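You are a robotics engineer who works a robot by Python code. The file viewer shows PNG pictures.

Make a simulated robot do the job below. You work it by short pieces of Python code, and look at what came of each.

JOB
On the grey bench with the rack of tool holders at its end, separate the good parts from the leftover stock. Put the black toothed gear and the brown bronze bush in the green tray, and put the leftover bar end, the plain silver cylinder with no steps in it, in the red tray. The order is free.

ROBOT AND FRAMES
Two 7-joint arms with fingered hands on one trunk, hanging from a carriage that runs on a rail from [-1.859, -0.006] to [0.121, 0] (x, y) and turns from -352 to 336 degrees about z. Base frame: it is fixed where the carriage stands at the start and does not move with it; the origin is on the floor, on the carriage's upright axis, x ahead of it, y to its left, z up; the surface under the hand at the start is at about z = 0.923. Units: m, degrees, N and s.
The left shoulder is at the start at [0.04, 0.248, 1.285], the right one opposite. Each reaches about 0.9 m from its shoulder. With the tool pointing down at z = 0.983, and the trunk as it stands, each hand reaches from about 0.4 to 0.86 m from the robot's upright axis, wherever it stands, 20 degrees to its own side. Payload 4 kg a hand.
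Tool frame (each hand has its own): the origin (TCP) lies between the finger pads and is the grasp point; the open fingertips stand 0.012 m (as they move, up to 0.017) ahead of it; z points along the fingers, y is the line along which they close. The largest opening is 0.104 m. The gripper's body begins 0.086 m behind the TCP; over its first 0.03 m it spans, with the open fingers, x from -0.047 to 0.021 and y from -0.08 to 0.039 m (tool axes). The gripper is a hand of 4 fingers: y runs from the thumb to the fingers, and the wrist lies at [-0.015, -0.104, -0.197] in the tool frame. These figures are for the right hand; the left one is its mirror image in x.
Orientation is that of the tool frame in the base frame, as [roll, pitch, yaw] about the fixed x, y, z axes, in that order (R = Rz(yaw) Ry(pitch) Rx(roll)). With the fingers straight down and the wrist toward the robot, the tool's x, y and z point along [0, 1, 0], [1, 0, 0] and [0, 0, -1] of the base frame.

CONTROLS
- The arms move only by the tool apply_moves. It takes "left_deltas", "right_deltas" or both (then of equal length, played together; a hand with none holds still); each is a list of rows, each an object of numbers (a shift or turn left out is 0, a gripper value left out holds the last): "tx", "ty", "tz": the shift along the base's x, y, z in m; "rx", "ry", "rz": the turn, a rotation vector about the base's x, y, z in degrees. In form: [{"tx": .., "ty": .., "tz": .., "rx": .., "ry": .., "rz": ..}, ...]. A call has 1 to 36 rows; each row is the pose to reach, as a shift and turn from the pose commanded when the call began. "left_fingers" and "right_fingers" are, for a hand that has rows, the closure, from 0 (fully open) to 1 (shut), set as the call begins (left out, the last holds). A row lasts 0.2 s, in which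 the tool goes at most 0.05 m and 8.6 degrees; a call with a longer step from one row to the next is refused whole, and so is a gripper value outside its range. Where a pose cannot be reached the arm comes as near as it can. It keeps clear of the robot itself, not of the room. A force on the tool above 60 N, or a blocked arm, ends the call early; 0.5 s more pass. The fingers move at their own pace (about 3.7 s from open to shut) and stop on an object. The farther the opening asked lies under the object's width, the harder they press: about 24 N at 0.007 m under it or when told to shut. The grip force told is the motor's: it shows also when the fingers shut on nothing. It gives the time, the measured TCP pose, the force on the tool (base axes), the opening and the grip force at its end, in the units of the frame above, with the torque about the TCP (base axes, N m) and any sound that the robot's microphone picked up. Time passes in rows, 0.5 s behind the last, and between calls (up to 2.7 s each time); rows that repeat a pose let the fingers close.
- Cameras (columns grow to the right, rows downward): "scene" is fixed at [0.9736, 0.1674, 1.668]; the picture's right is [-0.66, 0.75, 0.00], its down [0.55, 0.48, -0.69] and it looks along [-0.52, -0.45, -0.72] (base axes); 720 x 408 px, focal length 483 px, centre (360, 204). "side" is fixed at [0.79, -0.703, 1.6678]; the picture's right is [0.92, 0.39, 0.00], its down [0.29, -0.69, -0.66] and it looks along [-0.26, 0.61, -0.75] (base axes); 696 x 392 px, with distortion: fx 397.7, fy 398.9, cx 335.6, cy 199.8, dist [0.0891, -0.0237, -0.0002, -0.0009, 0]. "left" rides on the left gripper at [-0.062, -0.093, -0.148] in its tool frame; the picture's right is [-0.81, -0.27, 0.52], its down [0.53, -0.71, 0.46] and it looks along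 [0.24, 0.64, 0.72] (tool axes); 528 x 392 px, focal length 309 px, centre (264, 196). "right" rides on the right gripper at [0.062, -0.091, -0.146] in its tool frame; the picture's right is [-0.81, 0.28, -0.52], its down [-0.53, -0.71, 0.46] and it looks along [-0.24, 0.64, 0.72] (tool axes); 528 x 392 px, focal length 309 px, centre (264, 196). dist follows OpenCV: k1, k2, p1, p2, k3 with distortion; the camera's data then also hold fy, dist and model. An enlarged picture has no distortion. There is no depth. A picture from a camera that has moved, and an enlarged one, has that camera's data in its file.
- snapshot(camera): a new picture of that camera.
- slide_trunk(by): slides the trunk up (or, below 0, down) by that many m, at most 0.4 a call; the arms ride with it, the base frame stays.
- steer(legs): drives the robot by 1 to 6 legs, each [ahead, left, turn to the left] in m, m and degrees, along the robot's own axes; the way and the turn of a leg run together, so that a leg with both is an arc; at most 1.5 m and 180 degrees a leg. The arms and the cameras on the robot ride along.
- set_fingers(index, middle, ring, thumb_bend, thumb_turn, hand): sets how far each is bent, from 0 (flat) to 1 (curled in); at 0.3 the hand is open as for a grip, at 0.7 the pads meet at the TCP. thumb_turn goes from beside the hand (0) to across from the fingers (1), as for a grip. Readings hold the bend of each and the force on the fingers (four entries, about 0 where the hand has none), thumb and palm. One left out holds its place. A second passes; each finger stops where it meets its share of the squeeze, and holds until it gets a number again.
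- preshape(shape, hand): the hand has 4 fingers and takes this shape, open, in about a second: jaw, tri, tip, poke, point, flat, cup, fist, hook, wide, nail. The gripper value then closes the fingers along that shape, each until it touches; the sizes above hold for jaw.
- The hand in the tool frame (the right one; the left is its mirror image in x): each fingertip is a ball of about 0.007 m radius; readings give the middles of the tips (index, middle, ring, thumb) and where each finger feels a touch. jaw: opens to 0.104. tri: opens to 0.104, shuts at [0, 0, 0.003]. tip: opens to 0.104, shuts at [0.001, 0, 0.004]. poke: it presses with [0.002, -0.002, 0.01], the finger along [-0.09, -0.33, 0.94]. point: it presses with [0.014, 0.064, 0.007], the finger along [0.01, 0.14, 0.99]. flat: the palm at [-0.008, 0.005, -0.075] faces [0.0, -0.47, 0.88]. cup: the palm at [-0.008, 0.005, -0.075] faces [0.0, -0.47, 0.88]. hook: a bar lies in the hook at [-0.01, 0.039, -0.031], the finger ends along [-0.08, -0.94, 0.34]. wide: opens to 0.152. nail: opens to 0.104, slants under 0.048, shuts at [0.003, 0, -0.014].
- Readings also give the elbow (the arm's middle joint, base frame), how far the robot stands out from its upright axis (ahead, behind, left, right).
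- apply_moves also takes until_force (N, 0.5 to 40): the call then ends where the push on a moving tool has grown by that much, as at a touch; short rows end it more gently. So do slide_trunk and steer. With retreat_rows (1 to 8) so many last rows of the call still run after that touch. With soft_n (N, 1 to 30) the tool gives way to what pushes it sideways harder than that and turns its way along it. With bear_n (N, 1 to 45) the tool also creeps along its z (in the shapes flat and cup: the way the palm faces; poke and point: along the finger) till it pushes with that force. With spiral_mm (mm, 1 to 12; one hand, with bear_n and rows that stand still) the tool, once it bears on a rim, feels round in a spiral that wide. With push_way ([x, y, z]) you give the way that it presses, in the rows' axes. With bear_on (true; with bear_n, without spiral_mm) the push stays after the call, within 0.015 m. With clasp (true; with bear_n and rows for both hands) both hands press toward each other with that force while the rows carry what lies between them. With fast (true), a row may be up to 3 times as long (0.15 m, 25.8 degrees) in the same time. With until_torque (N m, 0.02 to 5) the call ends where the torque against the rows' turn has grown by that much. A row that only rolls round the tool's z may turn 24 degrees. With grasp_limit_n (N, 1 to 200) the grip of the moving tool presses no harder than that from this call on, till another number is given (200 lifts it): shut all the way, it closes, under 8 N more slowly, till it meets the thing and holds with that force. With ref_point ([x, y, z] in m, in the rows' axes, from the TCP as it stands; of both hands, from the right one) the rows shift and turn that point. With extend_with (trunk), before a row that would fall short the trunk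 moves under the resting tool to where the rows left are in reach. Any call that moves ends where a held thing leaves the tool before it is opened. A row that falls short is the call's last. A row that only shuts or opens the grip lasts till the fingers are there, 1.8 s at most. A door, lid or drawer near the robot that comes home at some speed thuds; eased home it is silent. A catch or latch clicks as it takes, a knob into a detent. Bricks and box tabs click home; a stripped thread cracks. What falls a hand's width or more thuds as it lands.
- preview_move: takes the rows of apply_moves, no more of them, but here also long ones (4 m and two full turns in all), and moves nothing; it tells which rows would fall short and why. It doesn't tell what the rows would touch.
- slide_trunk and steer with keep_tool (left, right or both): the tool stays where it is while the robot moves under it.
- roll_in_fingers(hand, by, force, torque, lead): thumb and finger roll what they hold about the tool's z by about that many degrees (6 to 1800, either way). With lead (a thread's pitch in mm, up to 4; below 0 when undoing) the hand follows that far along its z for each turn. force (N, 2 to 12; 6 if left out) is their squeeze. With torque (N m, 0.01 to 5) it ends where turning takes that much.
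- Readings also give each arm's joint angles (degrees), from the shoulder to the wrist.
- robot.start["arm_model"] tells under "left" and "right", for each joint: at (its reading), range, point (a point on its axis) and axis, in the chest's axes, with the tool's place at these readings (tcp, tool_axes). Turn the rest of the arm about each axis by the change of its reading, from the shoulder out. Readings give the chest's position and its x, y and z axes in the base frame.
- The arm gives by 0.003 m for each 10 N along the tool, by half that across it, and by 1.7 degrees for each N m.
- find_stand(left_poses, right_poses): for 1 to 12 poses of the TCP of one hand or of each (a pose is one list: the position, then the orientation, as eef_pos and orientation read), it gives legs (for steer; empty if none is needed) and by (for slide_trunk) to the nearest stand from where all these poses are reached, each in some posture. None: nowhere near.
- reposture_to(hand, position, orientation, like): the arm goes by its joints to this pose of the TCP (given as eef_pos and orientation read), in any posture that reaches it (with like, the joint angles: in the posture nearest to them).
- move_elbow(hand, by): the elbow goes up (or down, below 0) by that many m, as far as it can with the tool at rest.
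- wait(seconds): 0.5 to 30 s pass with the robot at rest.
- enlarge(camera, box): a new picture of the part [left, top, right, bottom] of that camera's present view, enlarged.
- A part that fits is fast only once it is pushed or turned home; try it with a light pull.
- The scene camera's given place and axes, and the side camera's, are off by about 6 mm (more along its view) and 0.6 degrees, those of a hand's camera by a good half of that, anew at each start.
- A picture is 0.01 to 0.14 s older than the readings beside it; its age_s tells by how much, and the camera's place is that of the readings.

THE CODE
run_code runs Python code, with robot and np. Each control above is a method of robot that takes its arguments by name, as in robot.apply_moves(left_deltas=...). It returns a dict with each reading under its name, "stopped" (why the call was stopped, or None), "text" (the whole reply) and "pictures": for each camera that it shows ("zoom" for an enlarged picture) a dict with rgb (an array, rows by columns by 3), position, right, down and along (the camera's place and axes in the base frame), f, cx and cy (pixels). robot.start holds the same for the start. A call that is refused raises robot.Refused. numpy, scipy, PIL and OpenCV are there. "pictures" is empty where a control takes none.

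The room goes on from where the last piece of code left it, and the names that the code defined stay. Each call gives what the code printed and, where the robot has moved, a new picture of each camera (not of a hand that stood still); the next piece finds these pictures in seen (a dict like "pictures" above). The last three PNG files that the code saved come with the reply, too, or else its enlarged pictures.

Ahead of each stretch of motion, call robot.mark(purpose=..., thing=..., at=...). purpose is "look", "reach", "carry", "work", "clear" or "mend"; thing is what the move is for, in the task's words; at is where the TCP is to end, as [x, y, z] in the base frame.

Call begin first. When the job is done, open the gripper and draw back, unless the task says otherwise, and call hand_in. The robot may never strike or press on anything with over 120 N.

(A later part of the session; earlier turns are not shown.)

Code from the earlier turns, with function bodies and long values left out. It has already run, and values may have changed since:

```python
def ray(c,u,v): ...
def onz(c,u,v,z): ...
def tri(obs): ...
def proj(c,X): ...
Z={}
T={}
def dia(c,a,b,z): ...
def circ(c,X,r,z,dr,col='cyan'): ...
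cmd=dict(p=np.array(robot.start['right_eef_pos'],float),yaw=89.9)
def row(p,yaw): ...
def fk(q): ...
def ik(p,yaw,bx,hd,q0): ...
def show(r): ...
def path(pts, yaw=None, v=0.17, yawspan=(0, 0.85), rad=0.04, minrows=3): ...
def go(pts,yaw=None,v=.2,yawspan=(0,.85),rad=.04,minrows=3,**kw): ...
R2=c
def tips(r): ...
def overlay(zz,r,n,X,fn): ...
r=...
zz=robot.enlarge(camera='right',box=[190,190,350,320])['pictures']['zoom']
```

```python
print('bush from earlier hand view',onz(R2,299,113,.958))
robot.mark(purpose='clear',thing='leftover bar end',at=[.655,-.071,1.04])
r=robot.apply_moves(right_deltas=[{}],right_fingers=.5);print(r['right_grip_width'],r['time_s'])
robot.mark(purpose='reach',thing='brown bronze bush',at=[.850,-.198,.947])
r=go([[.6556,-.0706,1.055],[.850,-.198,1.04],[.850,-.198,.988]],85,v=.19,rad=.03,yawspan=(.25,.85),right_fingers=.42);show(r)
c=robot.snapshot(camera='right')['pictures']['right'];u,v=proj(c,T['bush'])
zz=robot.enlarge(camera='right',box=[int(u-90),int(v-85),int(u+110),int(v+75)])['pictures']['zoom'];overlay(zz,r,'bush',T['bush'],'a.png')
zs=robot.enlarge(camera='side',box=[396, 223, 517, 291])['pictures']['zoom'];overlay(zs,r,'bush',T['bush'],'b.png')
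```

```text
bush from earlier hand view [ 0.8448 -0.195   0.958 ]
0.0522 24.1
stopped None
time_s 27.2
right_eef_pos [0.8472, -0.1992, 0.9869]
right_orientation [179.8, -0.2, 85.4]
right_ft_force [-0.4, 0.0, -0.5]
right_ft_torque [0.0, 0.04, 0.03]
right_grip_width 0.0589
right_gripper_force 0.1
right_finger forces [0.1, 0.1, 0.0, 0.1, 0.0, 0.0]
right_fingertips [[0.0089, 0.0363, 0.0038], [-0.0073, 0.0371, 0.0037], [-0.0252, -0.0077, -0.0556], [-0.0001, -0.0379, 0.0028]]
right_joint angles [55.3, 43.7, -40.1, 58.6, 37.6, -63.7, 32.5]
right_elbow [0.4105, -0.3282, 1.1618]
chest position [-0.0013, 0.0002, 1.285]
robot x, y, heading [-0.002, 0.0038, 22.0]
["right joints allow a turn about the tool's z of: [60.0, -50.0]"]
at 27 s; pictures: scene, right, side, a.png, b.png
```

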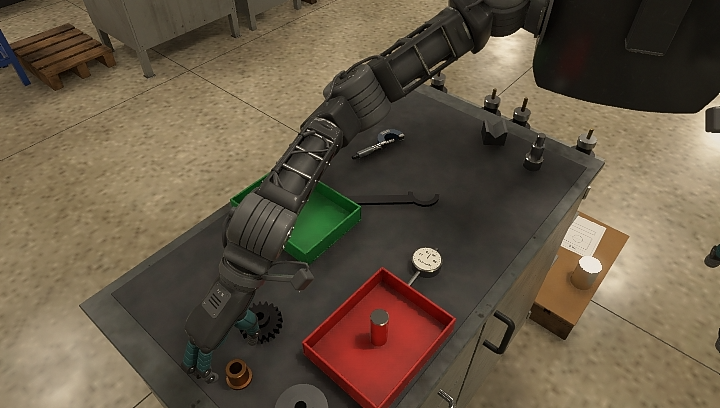

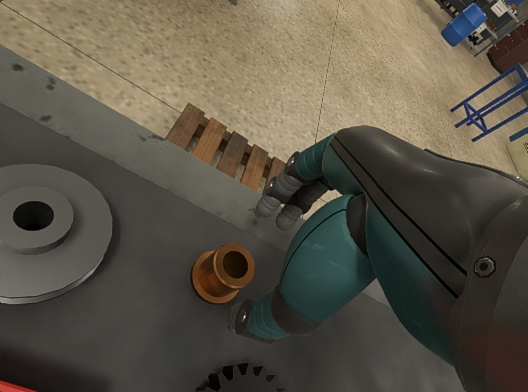

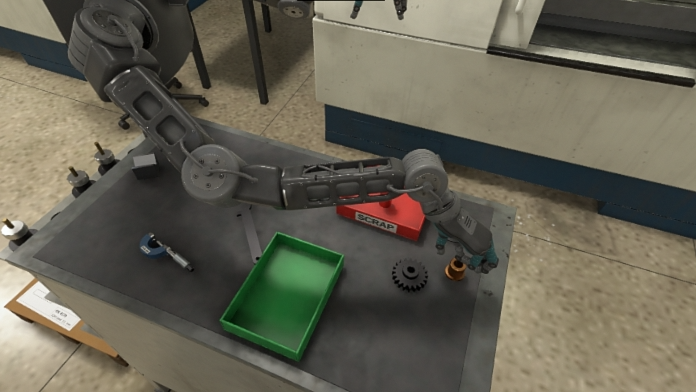

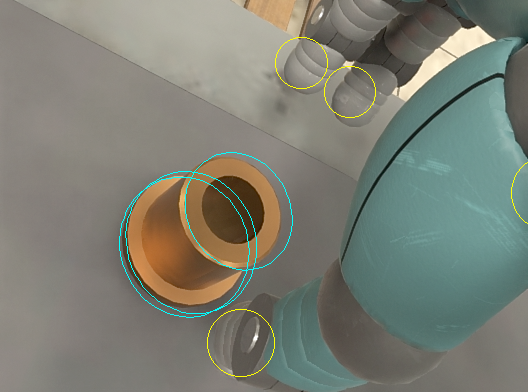

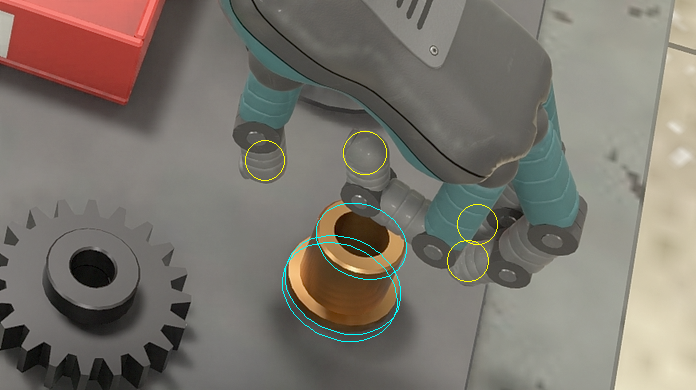

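```python
B=onz(zz,233,210,.958);print(B)
r=go([[B[0]+.001,B[1],.946]],v=.08,minrows=4);show(r)
if not r['stopped'] and np.linalg.norm(np.array(r['right_eef_pos'])-[B[0],B[1],.946])<.004:
    r=robot.apply_moves(right_deltas=[{},{}],right_fingers=1.0);show(r)
zz=robot.enlarge(camera='right',box=[190,190,350,320])['pictures']['zoom'];overlay(zz,r,'bush',B,'a.png')
```

```text
[ 0.8492 -0.1958  0.958 ]
stopped None
time_s 28.5
right_eef_pos [0.8485, -0.1957, 0.945]
right_orientation [179.7, -0.1, 85.4]
right_ft_force [0.4, -0.6, -0.2]
right_ft_torque [0.01, 0.0, 0.02]
right_grip_width 0.0589
right_gripper_force 0.0
right_finger forces [0.0, 0.1, 0.0, 0.1, 0.0, 0.0]
right_fingertips [[0.0089, 0.0363, 0.0038], [-0.0073, 0.0371, 0.0037], [-0.0252, -0.0077, -0.0556], [-0.0001, -0.0379, 0.0028]]
right_joint angles [53.1, 41.4, -40.5, 54.6, 36.2, -58.9, 32.7]
right_elbow [0.4105, -0.3176, 1.1494]
chest position [-0.0013, 0.0003, 1.285]
robot x, y, heading [-0.002, 0.0038, 22.0]
["right joints allow a turn about the tool's z of: [50.0, -50.0]"]
stopped None
time_s 30.6
right_eef_pos [0.8496, -0.1972, 0.9461]
right_orientation [179.6, -0.2, 85.4]
right_ft_force [0.7, -0.5, 0.2]
right_ft_torque [0.03, -0.01, -0.07]
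right_grip_width 0.0236
right_gripper_force 24.7
right_finger forces [11.4, 11.8, 0.0, 0.1, 21.9, 0.0]
right_fingertips [[0.009, 0.0199, 0.0042], [-0.0074, 0.0184, 0.0038], [-0.0251, -0.0074, -0.0617], [0.0, -0.0227, 0.0027]]
right_joint angles [53.1, 41.4, -40.5, 54.7, 36.1, -58.9, 32.8]
right_elbow [0.4087, -0.3203, 1.1501]
chest position [-0.0012, 0.0001, 1.285]
robot x, y, heading [-0.002, 0.0038, 22.0]
['right_touch: [[0.0085, 0.016, 0.0045], [-0.0044, 0.0152, 0.0073], -, [0.0, -0.018, 0.0031]]', "right joints allow a turn about the tool's z of: [50.0, -50.0]"]
at 31 s; pictures: scene, right, side, a.png
```

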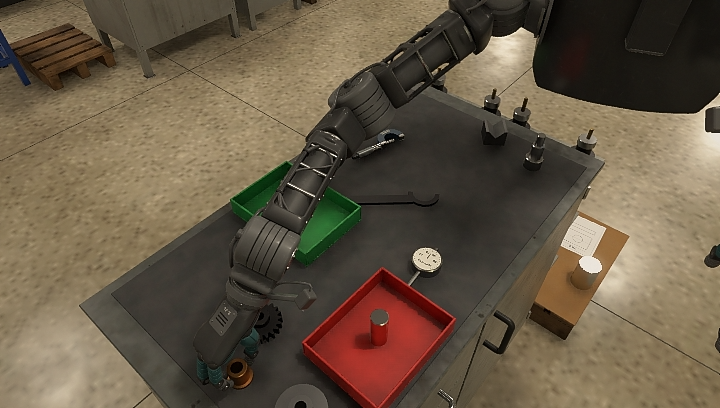

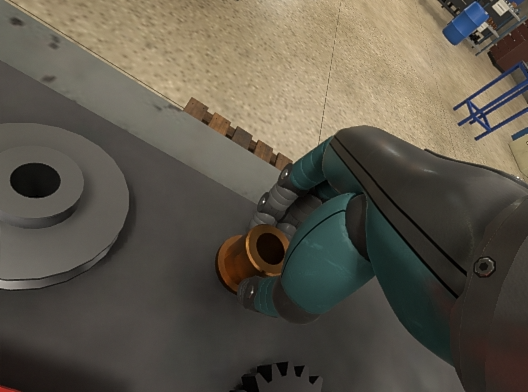

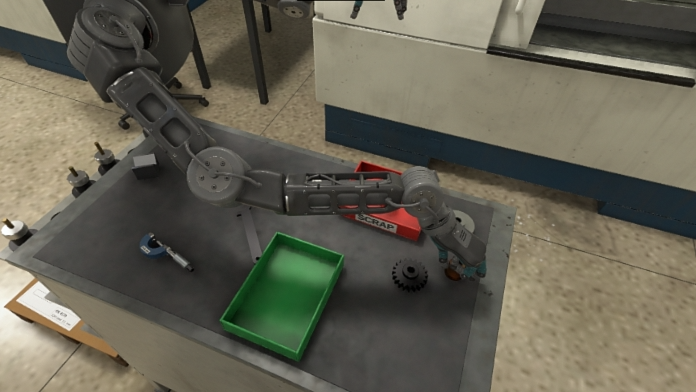

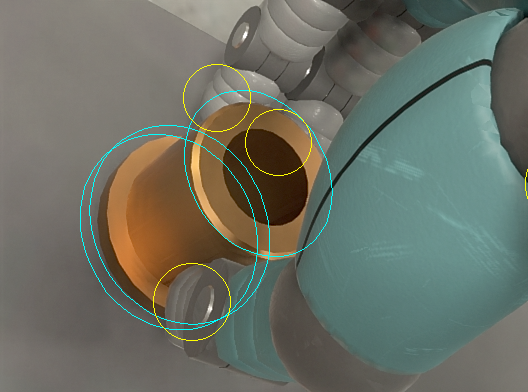

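```python
pts=[[cmd['p'][0],cmd['p'][1],1.015],[.55,-.432,1.015],[.55,-.432,.959]]
rows,_,_=path(pts,75,v=.19,yawspan=(.12,.85),rad=.035);pv=robot.preview_move(right_deltas=rows)['text'];print(len(rows),pv)
if 'every row' in pv:
    robot.mark(purpose='carry',thing='brown bronze bush',at=[.55,-.432,.950])
    r=go(pts,75,v=.19,yawspan=(.12,.85),rad=.035);show(r)
    if not r['stopped'] and r['right_grip_width']>.012:
        r=go([[.55,-.432,.944]],v=.025,until_force=3.0);show(r)
```

```text
20 every row is in reach
right fingertips at the last pose, as now bent (base frame): [[0.571, -0.428, 0.955], [0.566, -0.445, 0.955], [0.536, -0.454, 1.021], [0.527, -0.426, 0.956]]
stopped None
time_s 34.9
right_eef_pos [0.5482, -0.4305, 0.9586]
right_orientation [-179.8, 0.1, 75.4]
right_ft_force [-0.5, -0.5, -2.1]
right_ft_torque [0.0, -0.04, -0.01]
right_grip_width 0.0239
right_gripper_force 23.8
right_finger forces [11.8, 11.6, 0.0, 0.1, 22.8, 0.0]
right_fingertips [[0.009, 0.0199, 0.0042], [-0.0074, 0.0184, 0.0038], [-0.0252, -0.0039, -0.0659], [0.0, -0.0227, 0.0027]]
right_joint angles [28.2, 116.2, -68.9, 119.0, 39.8, -29.6, 87.8]
right_elbow [0.2039, -0.513, 1.3939]
chest position [-0.0014, 0.0003, 1.2853]
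robot x, y, heading [-0.002, 0.0038, 22.0]
['right_touch: [[0.0079, 0.0159, 0.0042], [-0.0051, 0.0149, 0.0067], -, [0.0005, -0.0182, 0.0031]]', "right joints allow a turn about the tool's z of: [130.0, -360.0]"]
stopped stopped in row 5 (right hand): the force on the tool changed by as much as was asked; the commanded pose now lies on the row's line, as far along as the tool got
time_s 36.4
right_eef_pos [0.5494, -0.4335, 0.9506]
right_orientation [-179.8, 0.1, 75.4]
right_ft_force [-0.2, 0.4, -1.6]
right_ft_torque [-0.01, 0.02, 0.05]
right_grip_width 0.0241
right_gripper_force 24.3
right_finger forces [11.9, 11.4, 0.0, 0.0, 22.6, 0.0]
right_fingertips [[0.009, 0.0199, 0.0042], [-0.0074, 0.0184, 0.0038], [-0.0252, -0.0039, -0.0659], [0.0, -0.0227, 0.0027]]
right_joint angles [28.5, 115.1, -69.8, 118.2, 38.3, -29.6, 88.7]
right_elbow [0.2064, -0.5133, 1.3877]
chest position [-0.0013, 0.0003, 1.2853]
robot x, y, heading [-0.002, 0.0038, 22.0]
['right_touch: [[0.0085, 0.0158, 0.0047], [-0.0051, 0.0149, 0.0072], -, [0.0008, -0.0181, 0.0033]]', "right joints allow a turn about the tool's z of: [130.0, -360.0]", "stopped in row 5 (right hand): the force on the tool changed by as much as was asked; the commanded pose now lies on the row's line, as far along as the tool got"]
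at 36 s; pictures: scene, right, side
```

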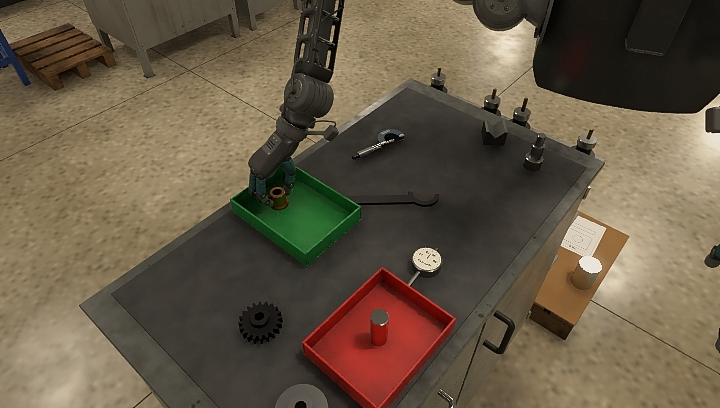

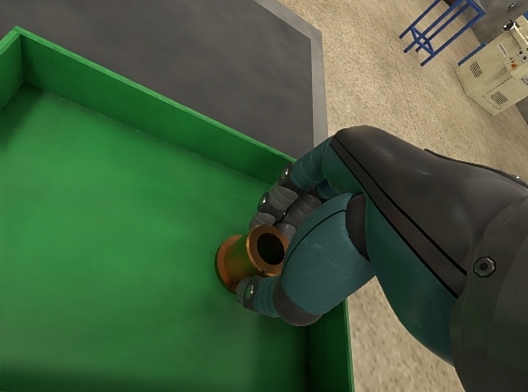

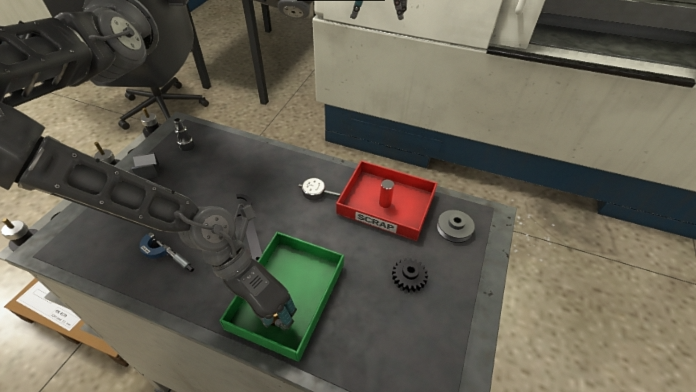

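```python
R3=seen['right'];print('green corner',onz(R3,18,27,.96),onz(R3,280,152,.96))
robot.mark(purpose='clear',thing='brown bronze bush',at=[.549,-.433,1.01])
r=robot.apply_moves(right_deltas=[{}],right_fingers=.55);print(r['right_grip_width'],r['time_s'])
robot.mark(purpose='reach',thing='black toothed gear',at=[.764,-.243,.937])
r=go([[cmd['p'][0],cmd['p'][1],1.025],[.764,-.243,1.025],[.764,-.243,.975]],72,v=.19,rad=.03,yawspan=(.2,.85),right_fingers=.05);show(r)
c=robot.snapshot(camera='right')['pictures']['right'];u,v=proj(c,T['gear'])
zz=robot.enlarge(camera='right',box=[int(u-110),int(v-80),int(u+110),int(v+85)])['pictures']['zoom'];overlay(zz,r,'gear',T['gear'],'a.png')
zs=robot.enlarge(camera='side',box=[349, 229, 470, 297])['pictures']['zoom'];overlay(zs,r,'gear',T['gear'],'b.png')
```

```text
green corner [ 0.6244 -0.2801  0.96  ] [ 0.6232 -0.4356  0.96  ]
0.0474 37.5
stopped None
time_s 41.2
right_eef_pos [0.7629, -0.2414, 0.972]
right_orientation [179.8, 0.3, 72.0]
right_ft_force [0.6, -1.2, 0.4]
right_ft_torque [0.0, -0.01, -0.01]
right_grip_width 0.0965
right_gripper_force 0.1
right_finger forces [0.0, 0.0, 0.0, 0.0, 0.1, 0.0]
right_fingertips [[0.009, 0.0557, 0.0039], [-0.0095, 0.056, 0.0036], [-0.0249, -0.0072, -0.0549], [0.0003, -0.0571, 0.002]]
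right_joint angles [37.2, 55.9, -32.8, 84.8, 32.2, -74.2, 55.7]
right_elbow [0.3549, -0.4, 1.145]
chest position [-0.0013, 0.0002, 1.2853]
robot x, y, heading [-0.002, 0.0038, 22.0]
["right joints allow a turn about the tool's z of: [90.0, -110.0]"]
at 41 s; pictures: scene, right, side, a.png, b.png
```

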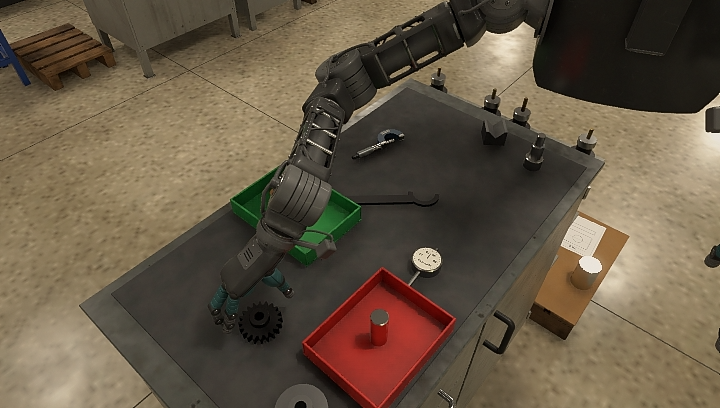

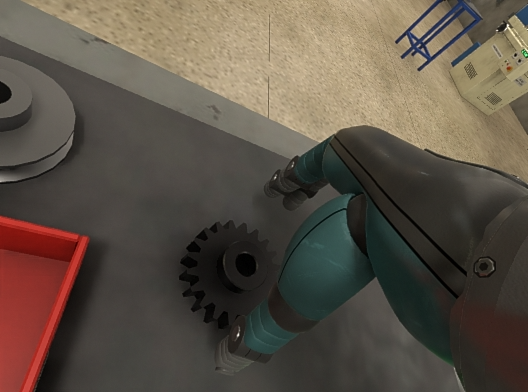

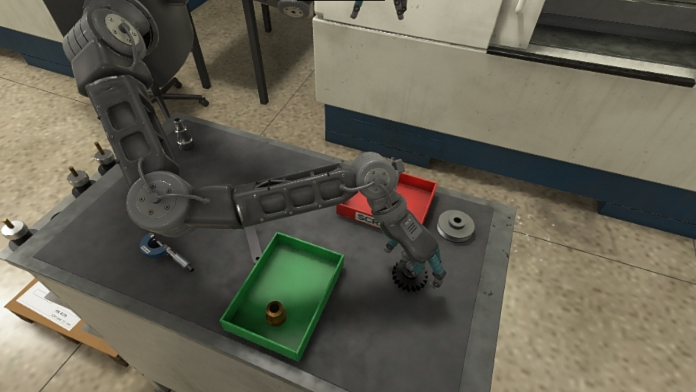

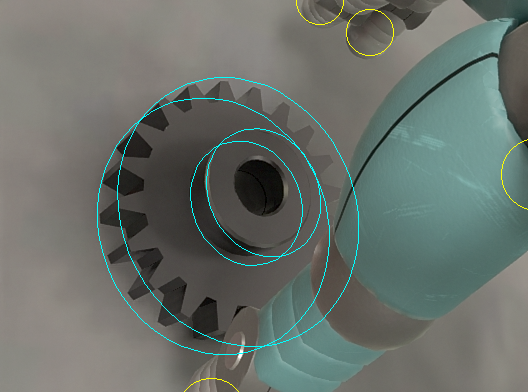

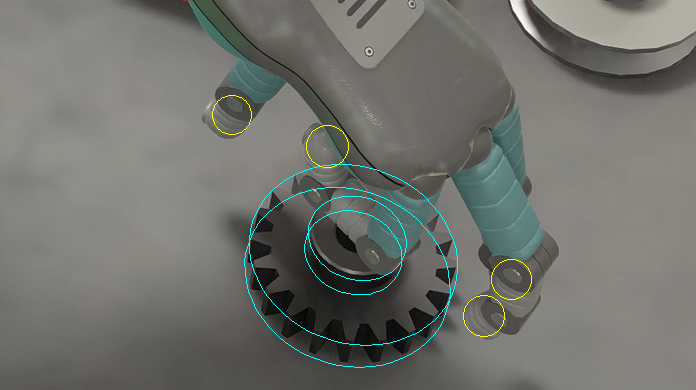

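```python
Gp=onz(zz,261,187,.950);print(Gp,tri([(zz,261,187),(Z['gear','side'],358,176),(Z['gear','right'],297,183)]))
r=go([[Gp[0],Gp[1],.938]],v=.08,minrows=4,until_force=4);show(r)
if not r['stopped'] and np.linalg.norm(np.array(r['right_eef_pos'])-[Gp[0],Gp[1],.9375])<.003:
    r=robot.apply_moves(right_deltas=[{},{}],right_fingers=1.0);show(r)
zz=robot.enlarge(camera='right',box=[170,170,370,370])['pictures']['zoom'];overlay(zz,r,'gear',Gp,'a.png')
zs=robot.enlarge(camera='side',box=[349, 235, 470, 303])['pictures']['zoom'];overlay(zs,r,'gear',Gp,'b.png')
```

```text
[ 0.7653 -0.2428  0.95  ] (array([ 0.7641, -0.2433,  0.9512]), [0.0014, 0.0015, 0.0024])
stopped None
time_s 43.1
right_eef_pos [0.7645, -0.2414, 0.9384]
right_orientation [179.9, 0.1, 71.7]
right_ft_force [0.0, -0.8, 0.5]
right_ft_torque [0.02, -0.01, -0.04]
right_grip_width 0.0965
right_gripper_force 0.1
right_finger forces [0.0, 0.0, 0.1, 0.1, 0.1, 0.0]
right_fingertips [[0.009, 0.0557, 0.0039], [-0.0095, 0.056, 0.0036], [-0.0249, -0.0072, -0.0549], [0.0003, -0.0571, 0.002]]
right_joint angles [35.2, 54.1, -33.6, 81.8, 30.1, -70.7, 56.9]
right_elbow [0.3542, -0.3951, 1.134]
chest position [-0.0013, 0.0002, 1.2853]
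robot x, y, heading [-0.002, 0.0038, 22.0]
["right joints allow a turn about the tool's z of: [90.0, -100.0]"]
stopped None
time_s 45.5
right_eef_pos [0.7648, -0.2416, 0.9386]
right_orientation [179.9, 0.1, 71.7]
right_ft_force [1.2, -0.7, -0.7]
right_ft_torque [0.0, 0.02, 0.02]
right_grip_width 0.0657
right_gripper_force 23.7
right_finger forces [12.2, 11.6, 0.0, 0.0, 22.3, 0.0]
right_fingertips [[0.0087, 0.0377, 0.0042], [-0.0092, 0.0379, 0.0045], [-0.0253, -0.0068, -0.0627], [0.0, -0.0427, 0.0029]]
right_joint angles [35.3, 54.1, -33.5, 81.8, 30.2, -70.6, 56.8]
right_elbow [0.3542, -0.3951, 1.134]
chest position [-0.0012, 0.0001, 1.2853]
robot x, y, heading [-0.002, 0.0038, 22.0]
['right_touch: [[0.0072, 0.0338, 0.0039], [-0.0078, 0.0345, 0.004], -, [0.001, -0.0382, 0.0029]]', "right joints allow a turn about the tool's z of: [90.0, -100.0]"]
at 46 s; pictures: scene, right, side, a.png, b.png
```

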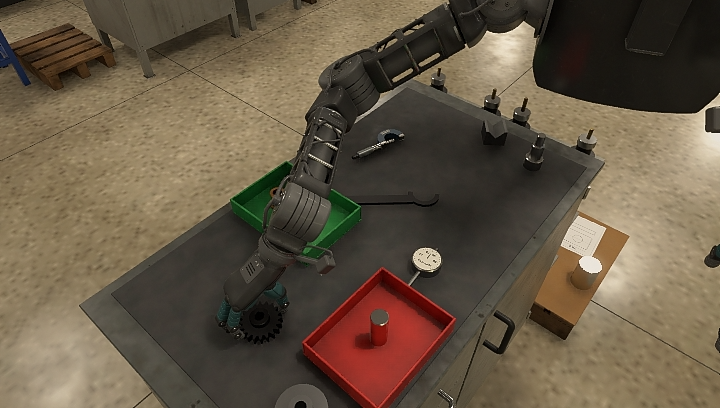

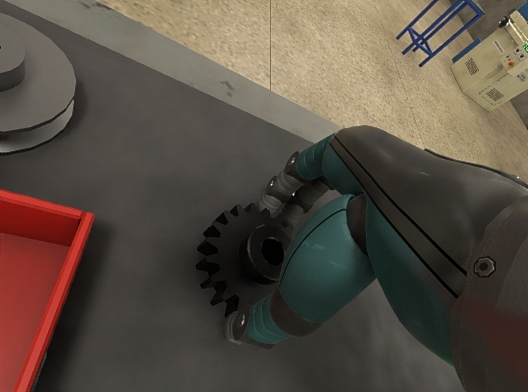

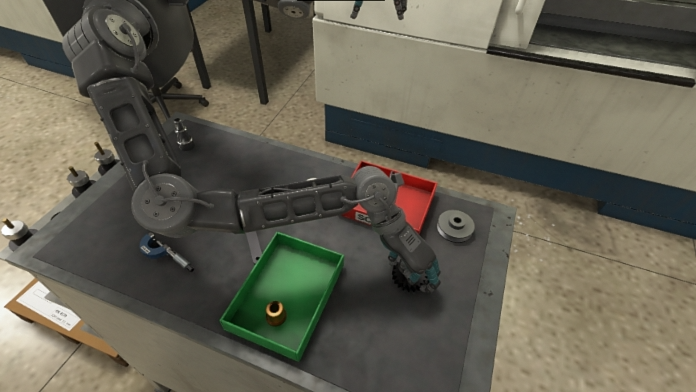

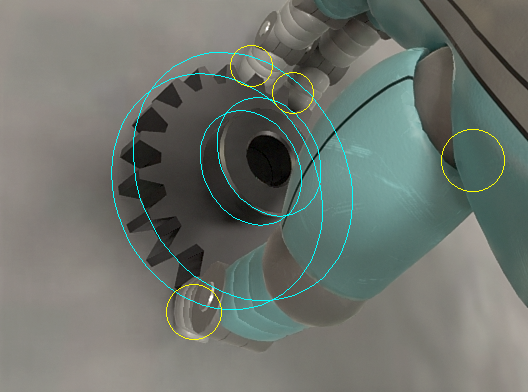

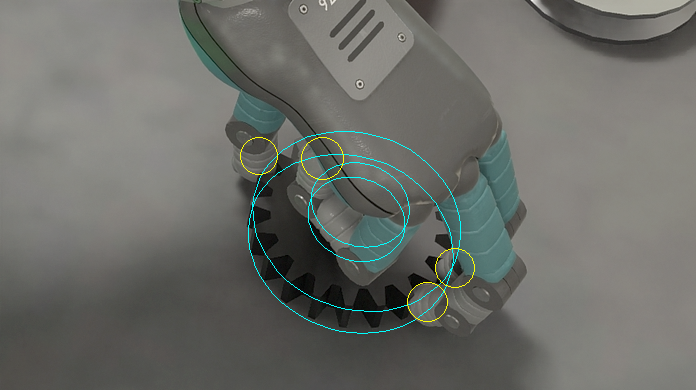

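```python
robot.mark(purpose='carry',thing='black toothed gear',at=[.546,-.342,.943])
p0=np.array(r['right_eef_pos'])
r=go([[cmd['p'][0],cmd['p'][1],.960]],v=.045,minrows=4);show(r)
zz=robot.enlarge(camera='right',box=[170,170,370,370])['pictures']['zoom'];overlay(zz,r,'gear',Gp+np.array(r['right_eef_pos'])-p0,'a.png')
pts=[[.752,-.249,1.005],[.546,-.342,1.005],[.546,-.342,.952]]
rows,_,_=path(pts,62,v=.13,yawspan=(.1,.8),rad=.025);print(len(rows),robot.preview_move(right_deltas=rows)['text'])
```

```text
stopped None
time_s 46.8
right_eef_pos [0.7653, -0.2389, 0.9592]
right_orientation [179.8, 0.1, 71.7]
right_ft_force [-0.2, 0.4, -5.5]
right_ft_torque [0.03, 0.01, -0.05]
right_grip_width 0.0657
right_gripper_force 23.8
right_finger forces [11.9, 11.4, 0.0, 0.0, 22.4, 0.0]
right_fingertips [[0.0087, 0.0377, 0.0042], [-0.0083, 0.0371, 0.0043], [-0.025, -0.0044, -0.0659], [0.0, -0.0427, 0.0029]]
right_joint angles [37.5, 55.7, -34.5, 83.4, 32.0, -72.7, 56.8]
right_elbow [0.3599, -0.4011, 1.1427]
chest position [-0.0007, -0.0005, 1.2862]
robot x, y, heading [-0.002, 0.0038, 22.0]
['right_touch: [[0.008, 0.0341, 0.0046], [-0.008, 0.0331, 0.0039], -, [0.0008, -0.0388, 0.0033]]', "right joints allow a turn about the tool's z of: [90.0, -110.0]"]
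18 every row is in reach
right fingertips at the last pose, as now bent (base frame): [[0.584, -0.351, 0.947], [0.574, -0.366, 0.947], [0.531, -0.361, 1.017], [0.508, -0.32, 0.948]]
at 47 s; pictures: scene, right, side, a.png
```

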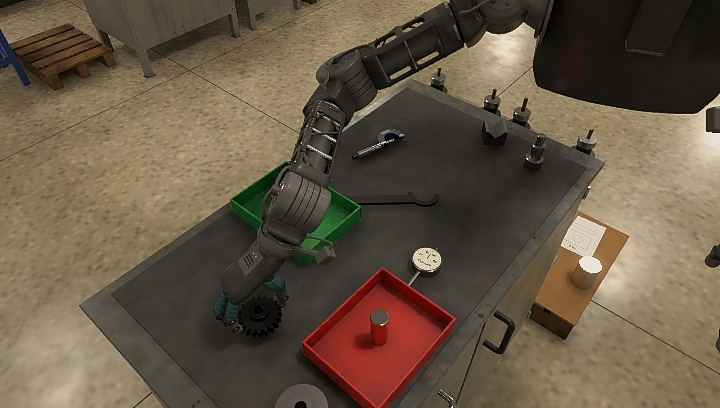

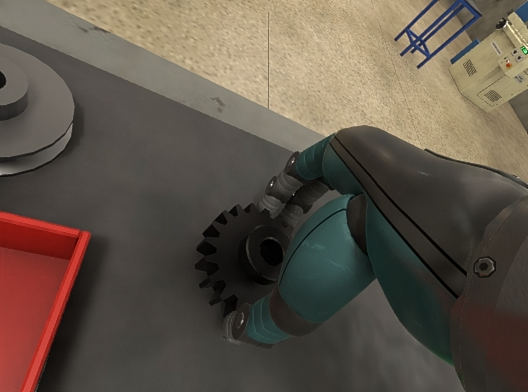

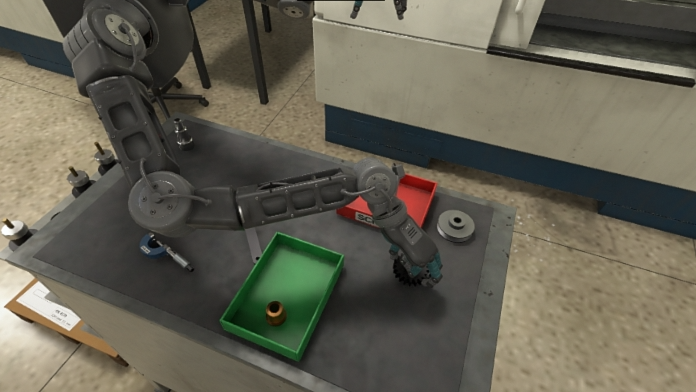

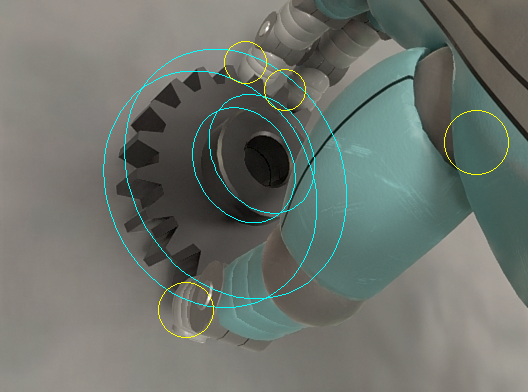

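```python
r=go(pts,62,v=.13,yawspan=(.1,.8),rad=.025);show(r)
if not r['stopped'] and r['right_grip_width']>.05:
    r=go([[.546,-.342,.937]],v=.025,until_force=4.0);show(r)
```

```text
stopped None
time_s 50.7
right_eef_pos [0.5438, -0.3393, 0.9492]
right_orientation [179.8, -0.1, 61.9]
right_ft_force [0.0, -0.6, -3.6]
right_ft_torque [-0.01, -0.01, 0.02]
right_grip_width 0.0624
right_gripper_force 23.9
right_finger forces [12.0, 11.6, 0.0, 0.1, 22.7, 0.0]
right_fingertips [[0.0087, 0.0377, 0.0042], [-0.0083, 0.0371, 0.0043], [-0.025, -0.0044, -0.0659], [-0.001, -0.0431, 0.0027]]
right_joint angles [11.2, 107.8, -46.4, 127.6, 36.9, -55.8, 109.4]
right_elbow [0.2533, -0.5049, 1.3652]
chest position [-0.0005, -0.0005, 1.2862]
robot x, y, heading [-0.002, 0.0038, 22.0]
['right_touch: [[0.0081, 0.0334, 0.0041], [-0.0077, 0.0328, 0.0034], -, [-0.0001, -0.0381, 0.0034]]', "right joints allow a turn about the tool's z of: [100.0, -360.0]"]
stopped stopped in row 5 (right hand): the force on the tool changed by as much as was asked; the commanded pose now lies on the row's line, as far along as the tool got
time_s 52.2
right_eef_pos [0.5459, -0.3392, 0.9418]
right_orientation [179.8, -0.1, 61.9]
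right_ft_force [0.0, 1.2, -2.5]
right_ft_torque [-0.04, -0.02, 0.0]
right_grip_width 0.0623
right_gripper_force 24.2
right_finger forces [11.4, 10.2, 0.0, 0.1, 22.0, 0.0]
right_fingertips [[0.0089, 0.0369, 0.0038], [-0.0095, 0.0369, 0.0038], [-0.025, -0.0044, -0.0659], [-0.0002, -0.0426, 0.0035]]
right_joint angles [10.8, 106.3, -46.6, 126.7, 35.7, -56.0, 109.5]
right_elbow [0.2584, -0.506, 1.3555]
chest position [-0.0004, -0.0005, 1.2862]
robot x, y, heading [-0.002, 0.0038, 22.0]
['right_touch: [[0.0079, 0.0329, 0.0036], [-0.0089, 0.0328, 0.0042], -, [0.0013, -0.0384, 0.0032]]', "right joints allow a turn about the tool's z of: [100.0, -360.0]", "stopped in row 5 (right hand): the force on the tool changed by as much as was asked; the commanded pose now lies on the row's line, as far along as the tool got"]
at 52 s; pictures: scene, right, side
```

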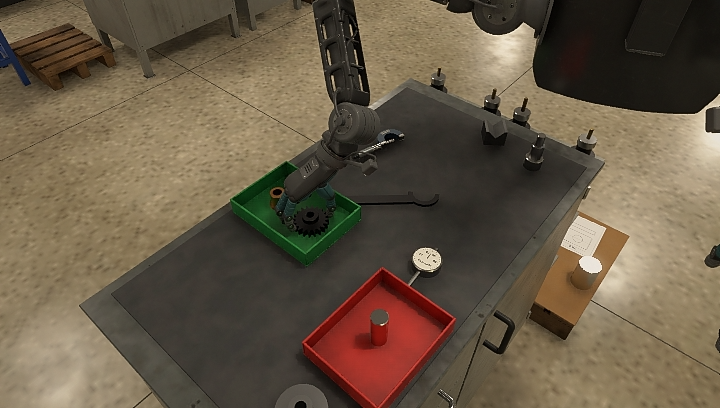

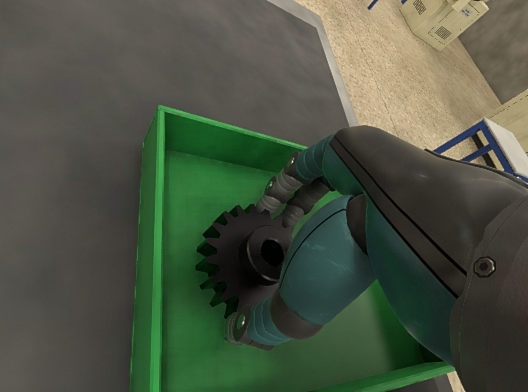

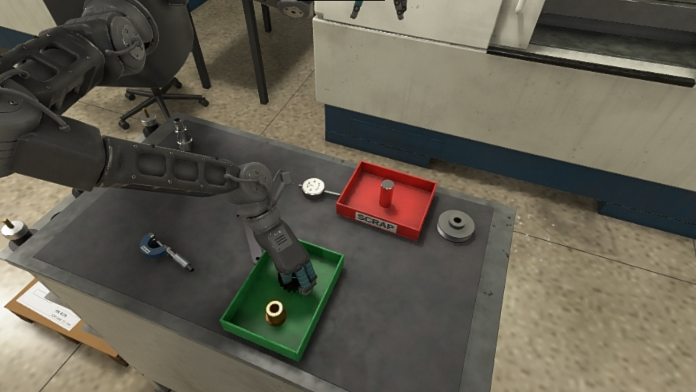

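```python
robot.mark(purpose='clear',thing='black toothed gear',at=[.546,-.339,1.14])
r=robot.apply_moves(right_deltas=[{}],right_fingers=.19);print(r['right_grip_width'],r['right_finger forces'],r['stopped'])
if not r['stopped'] and max(r['right_finger forces'])<1:
    r=go([[cmd['p'][0],cmd['p'][1],1.14]],v=.19);show(r)
_=robot.enlarge(camera='scene',box=[200,140,480,408])
_=robot.enlarge(camera='side',box=[190,150,500,370])
```

```text
0.0851 [0.0, 0.0, 0.1, 0.1, 0.0, 0.0] None
stopped None
time_s 55.5
right_eef_pos [0.5451, -0.3397, 1.1402]
right_orientation [179.8, -0.1, 61.9]
right_ft_force [-0.1, -0.8, -0.4]
right_ft_torque [0.05, 0.0, 0.03]
right_grip_width 0.0842
right_gripper_force 0.0
right_finger forces [0.0, 0.0, 0.1, 0.1, 0.0, 0.1]
right_fingertips [[0.0091, 0.0496, 0.0044], [-0.0087, 0.0497, 0.0041], [-0.0251, -0.0065, -0.0559], [0.0002, -0.0503, 0.0022]]
right_joint angles [24.7, 131.1, -34.8, 132.3, 74.9, -54.6, 87.4]
right_elbow [0.1694, -0.4755, 1.4772]
chest position [0.0005, -0.0001, 1.2852]
robot x, y, heading [-0.002, 0.0038, 22.0]
["right joints allow a turn about the tool's z of: [130.0, -170.0]"]
at 55 s; pictures: scene, right, side, 088_zoom.png, 089_zoom.png
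```

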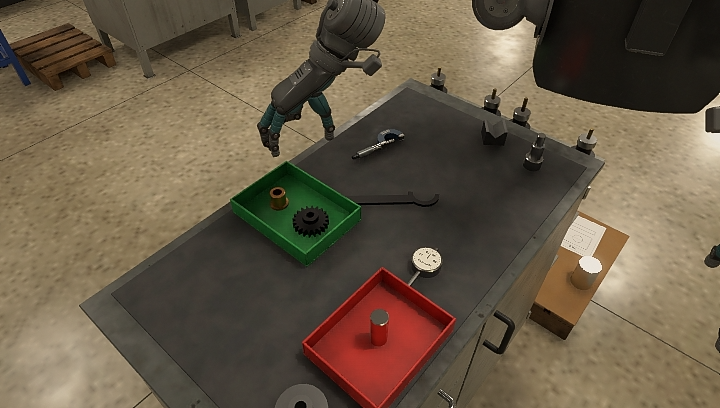

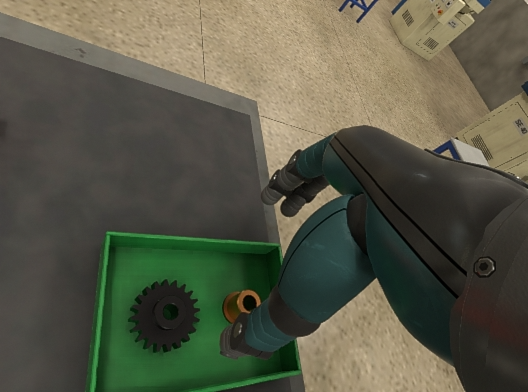

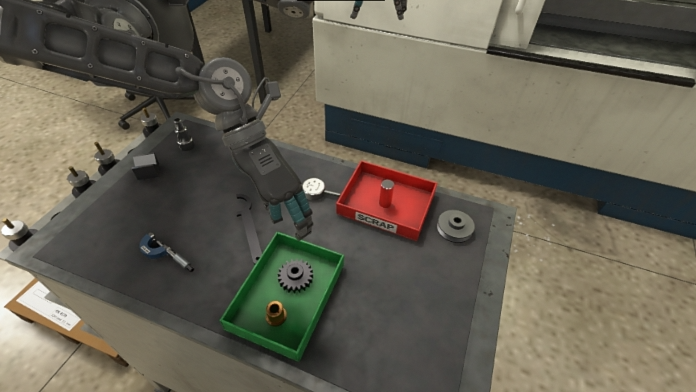

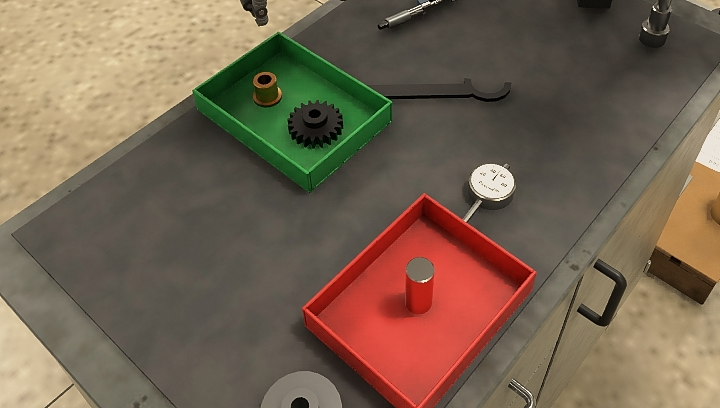

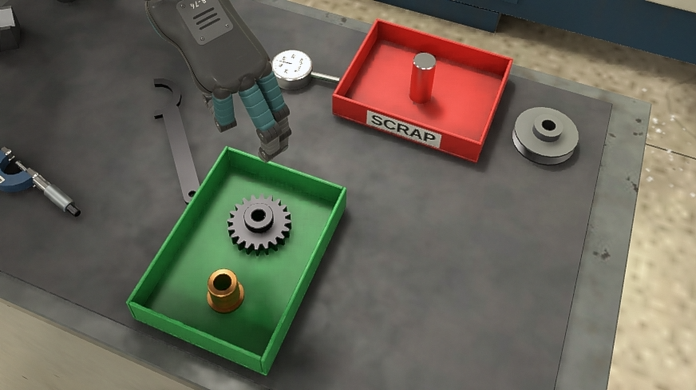

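Request:
hand_in()

```text
Handed in.
```

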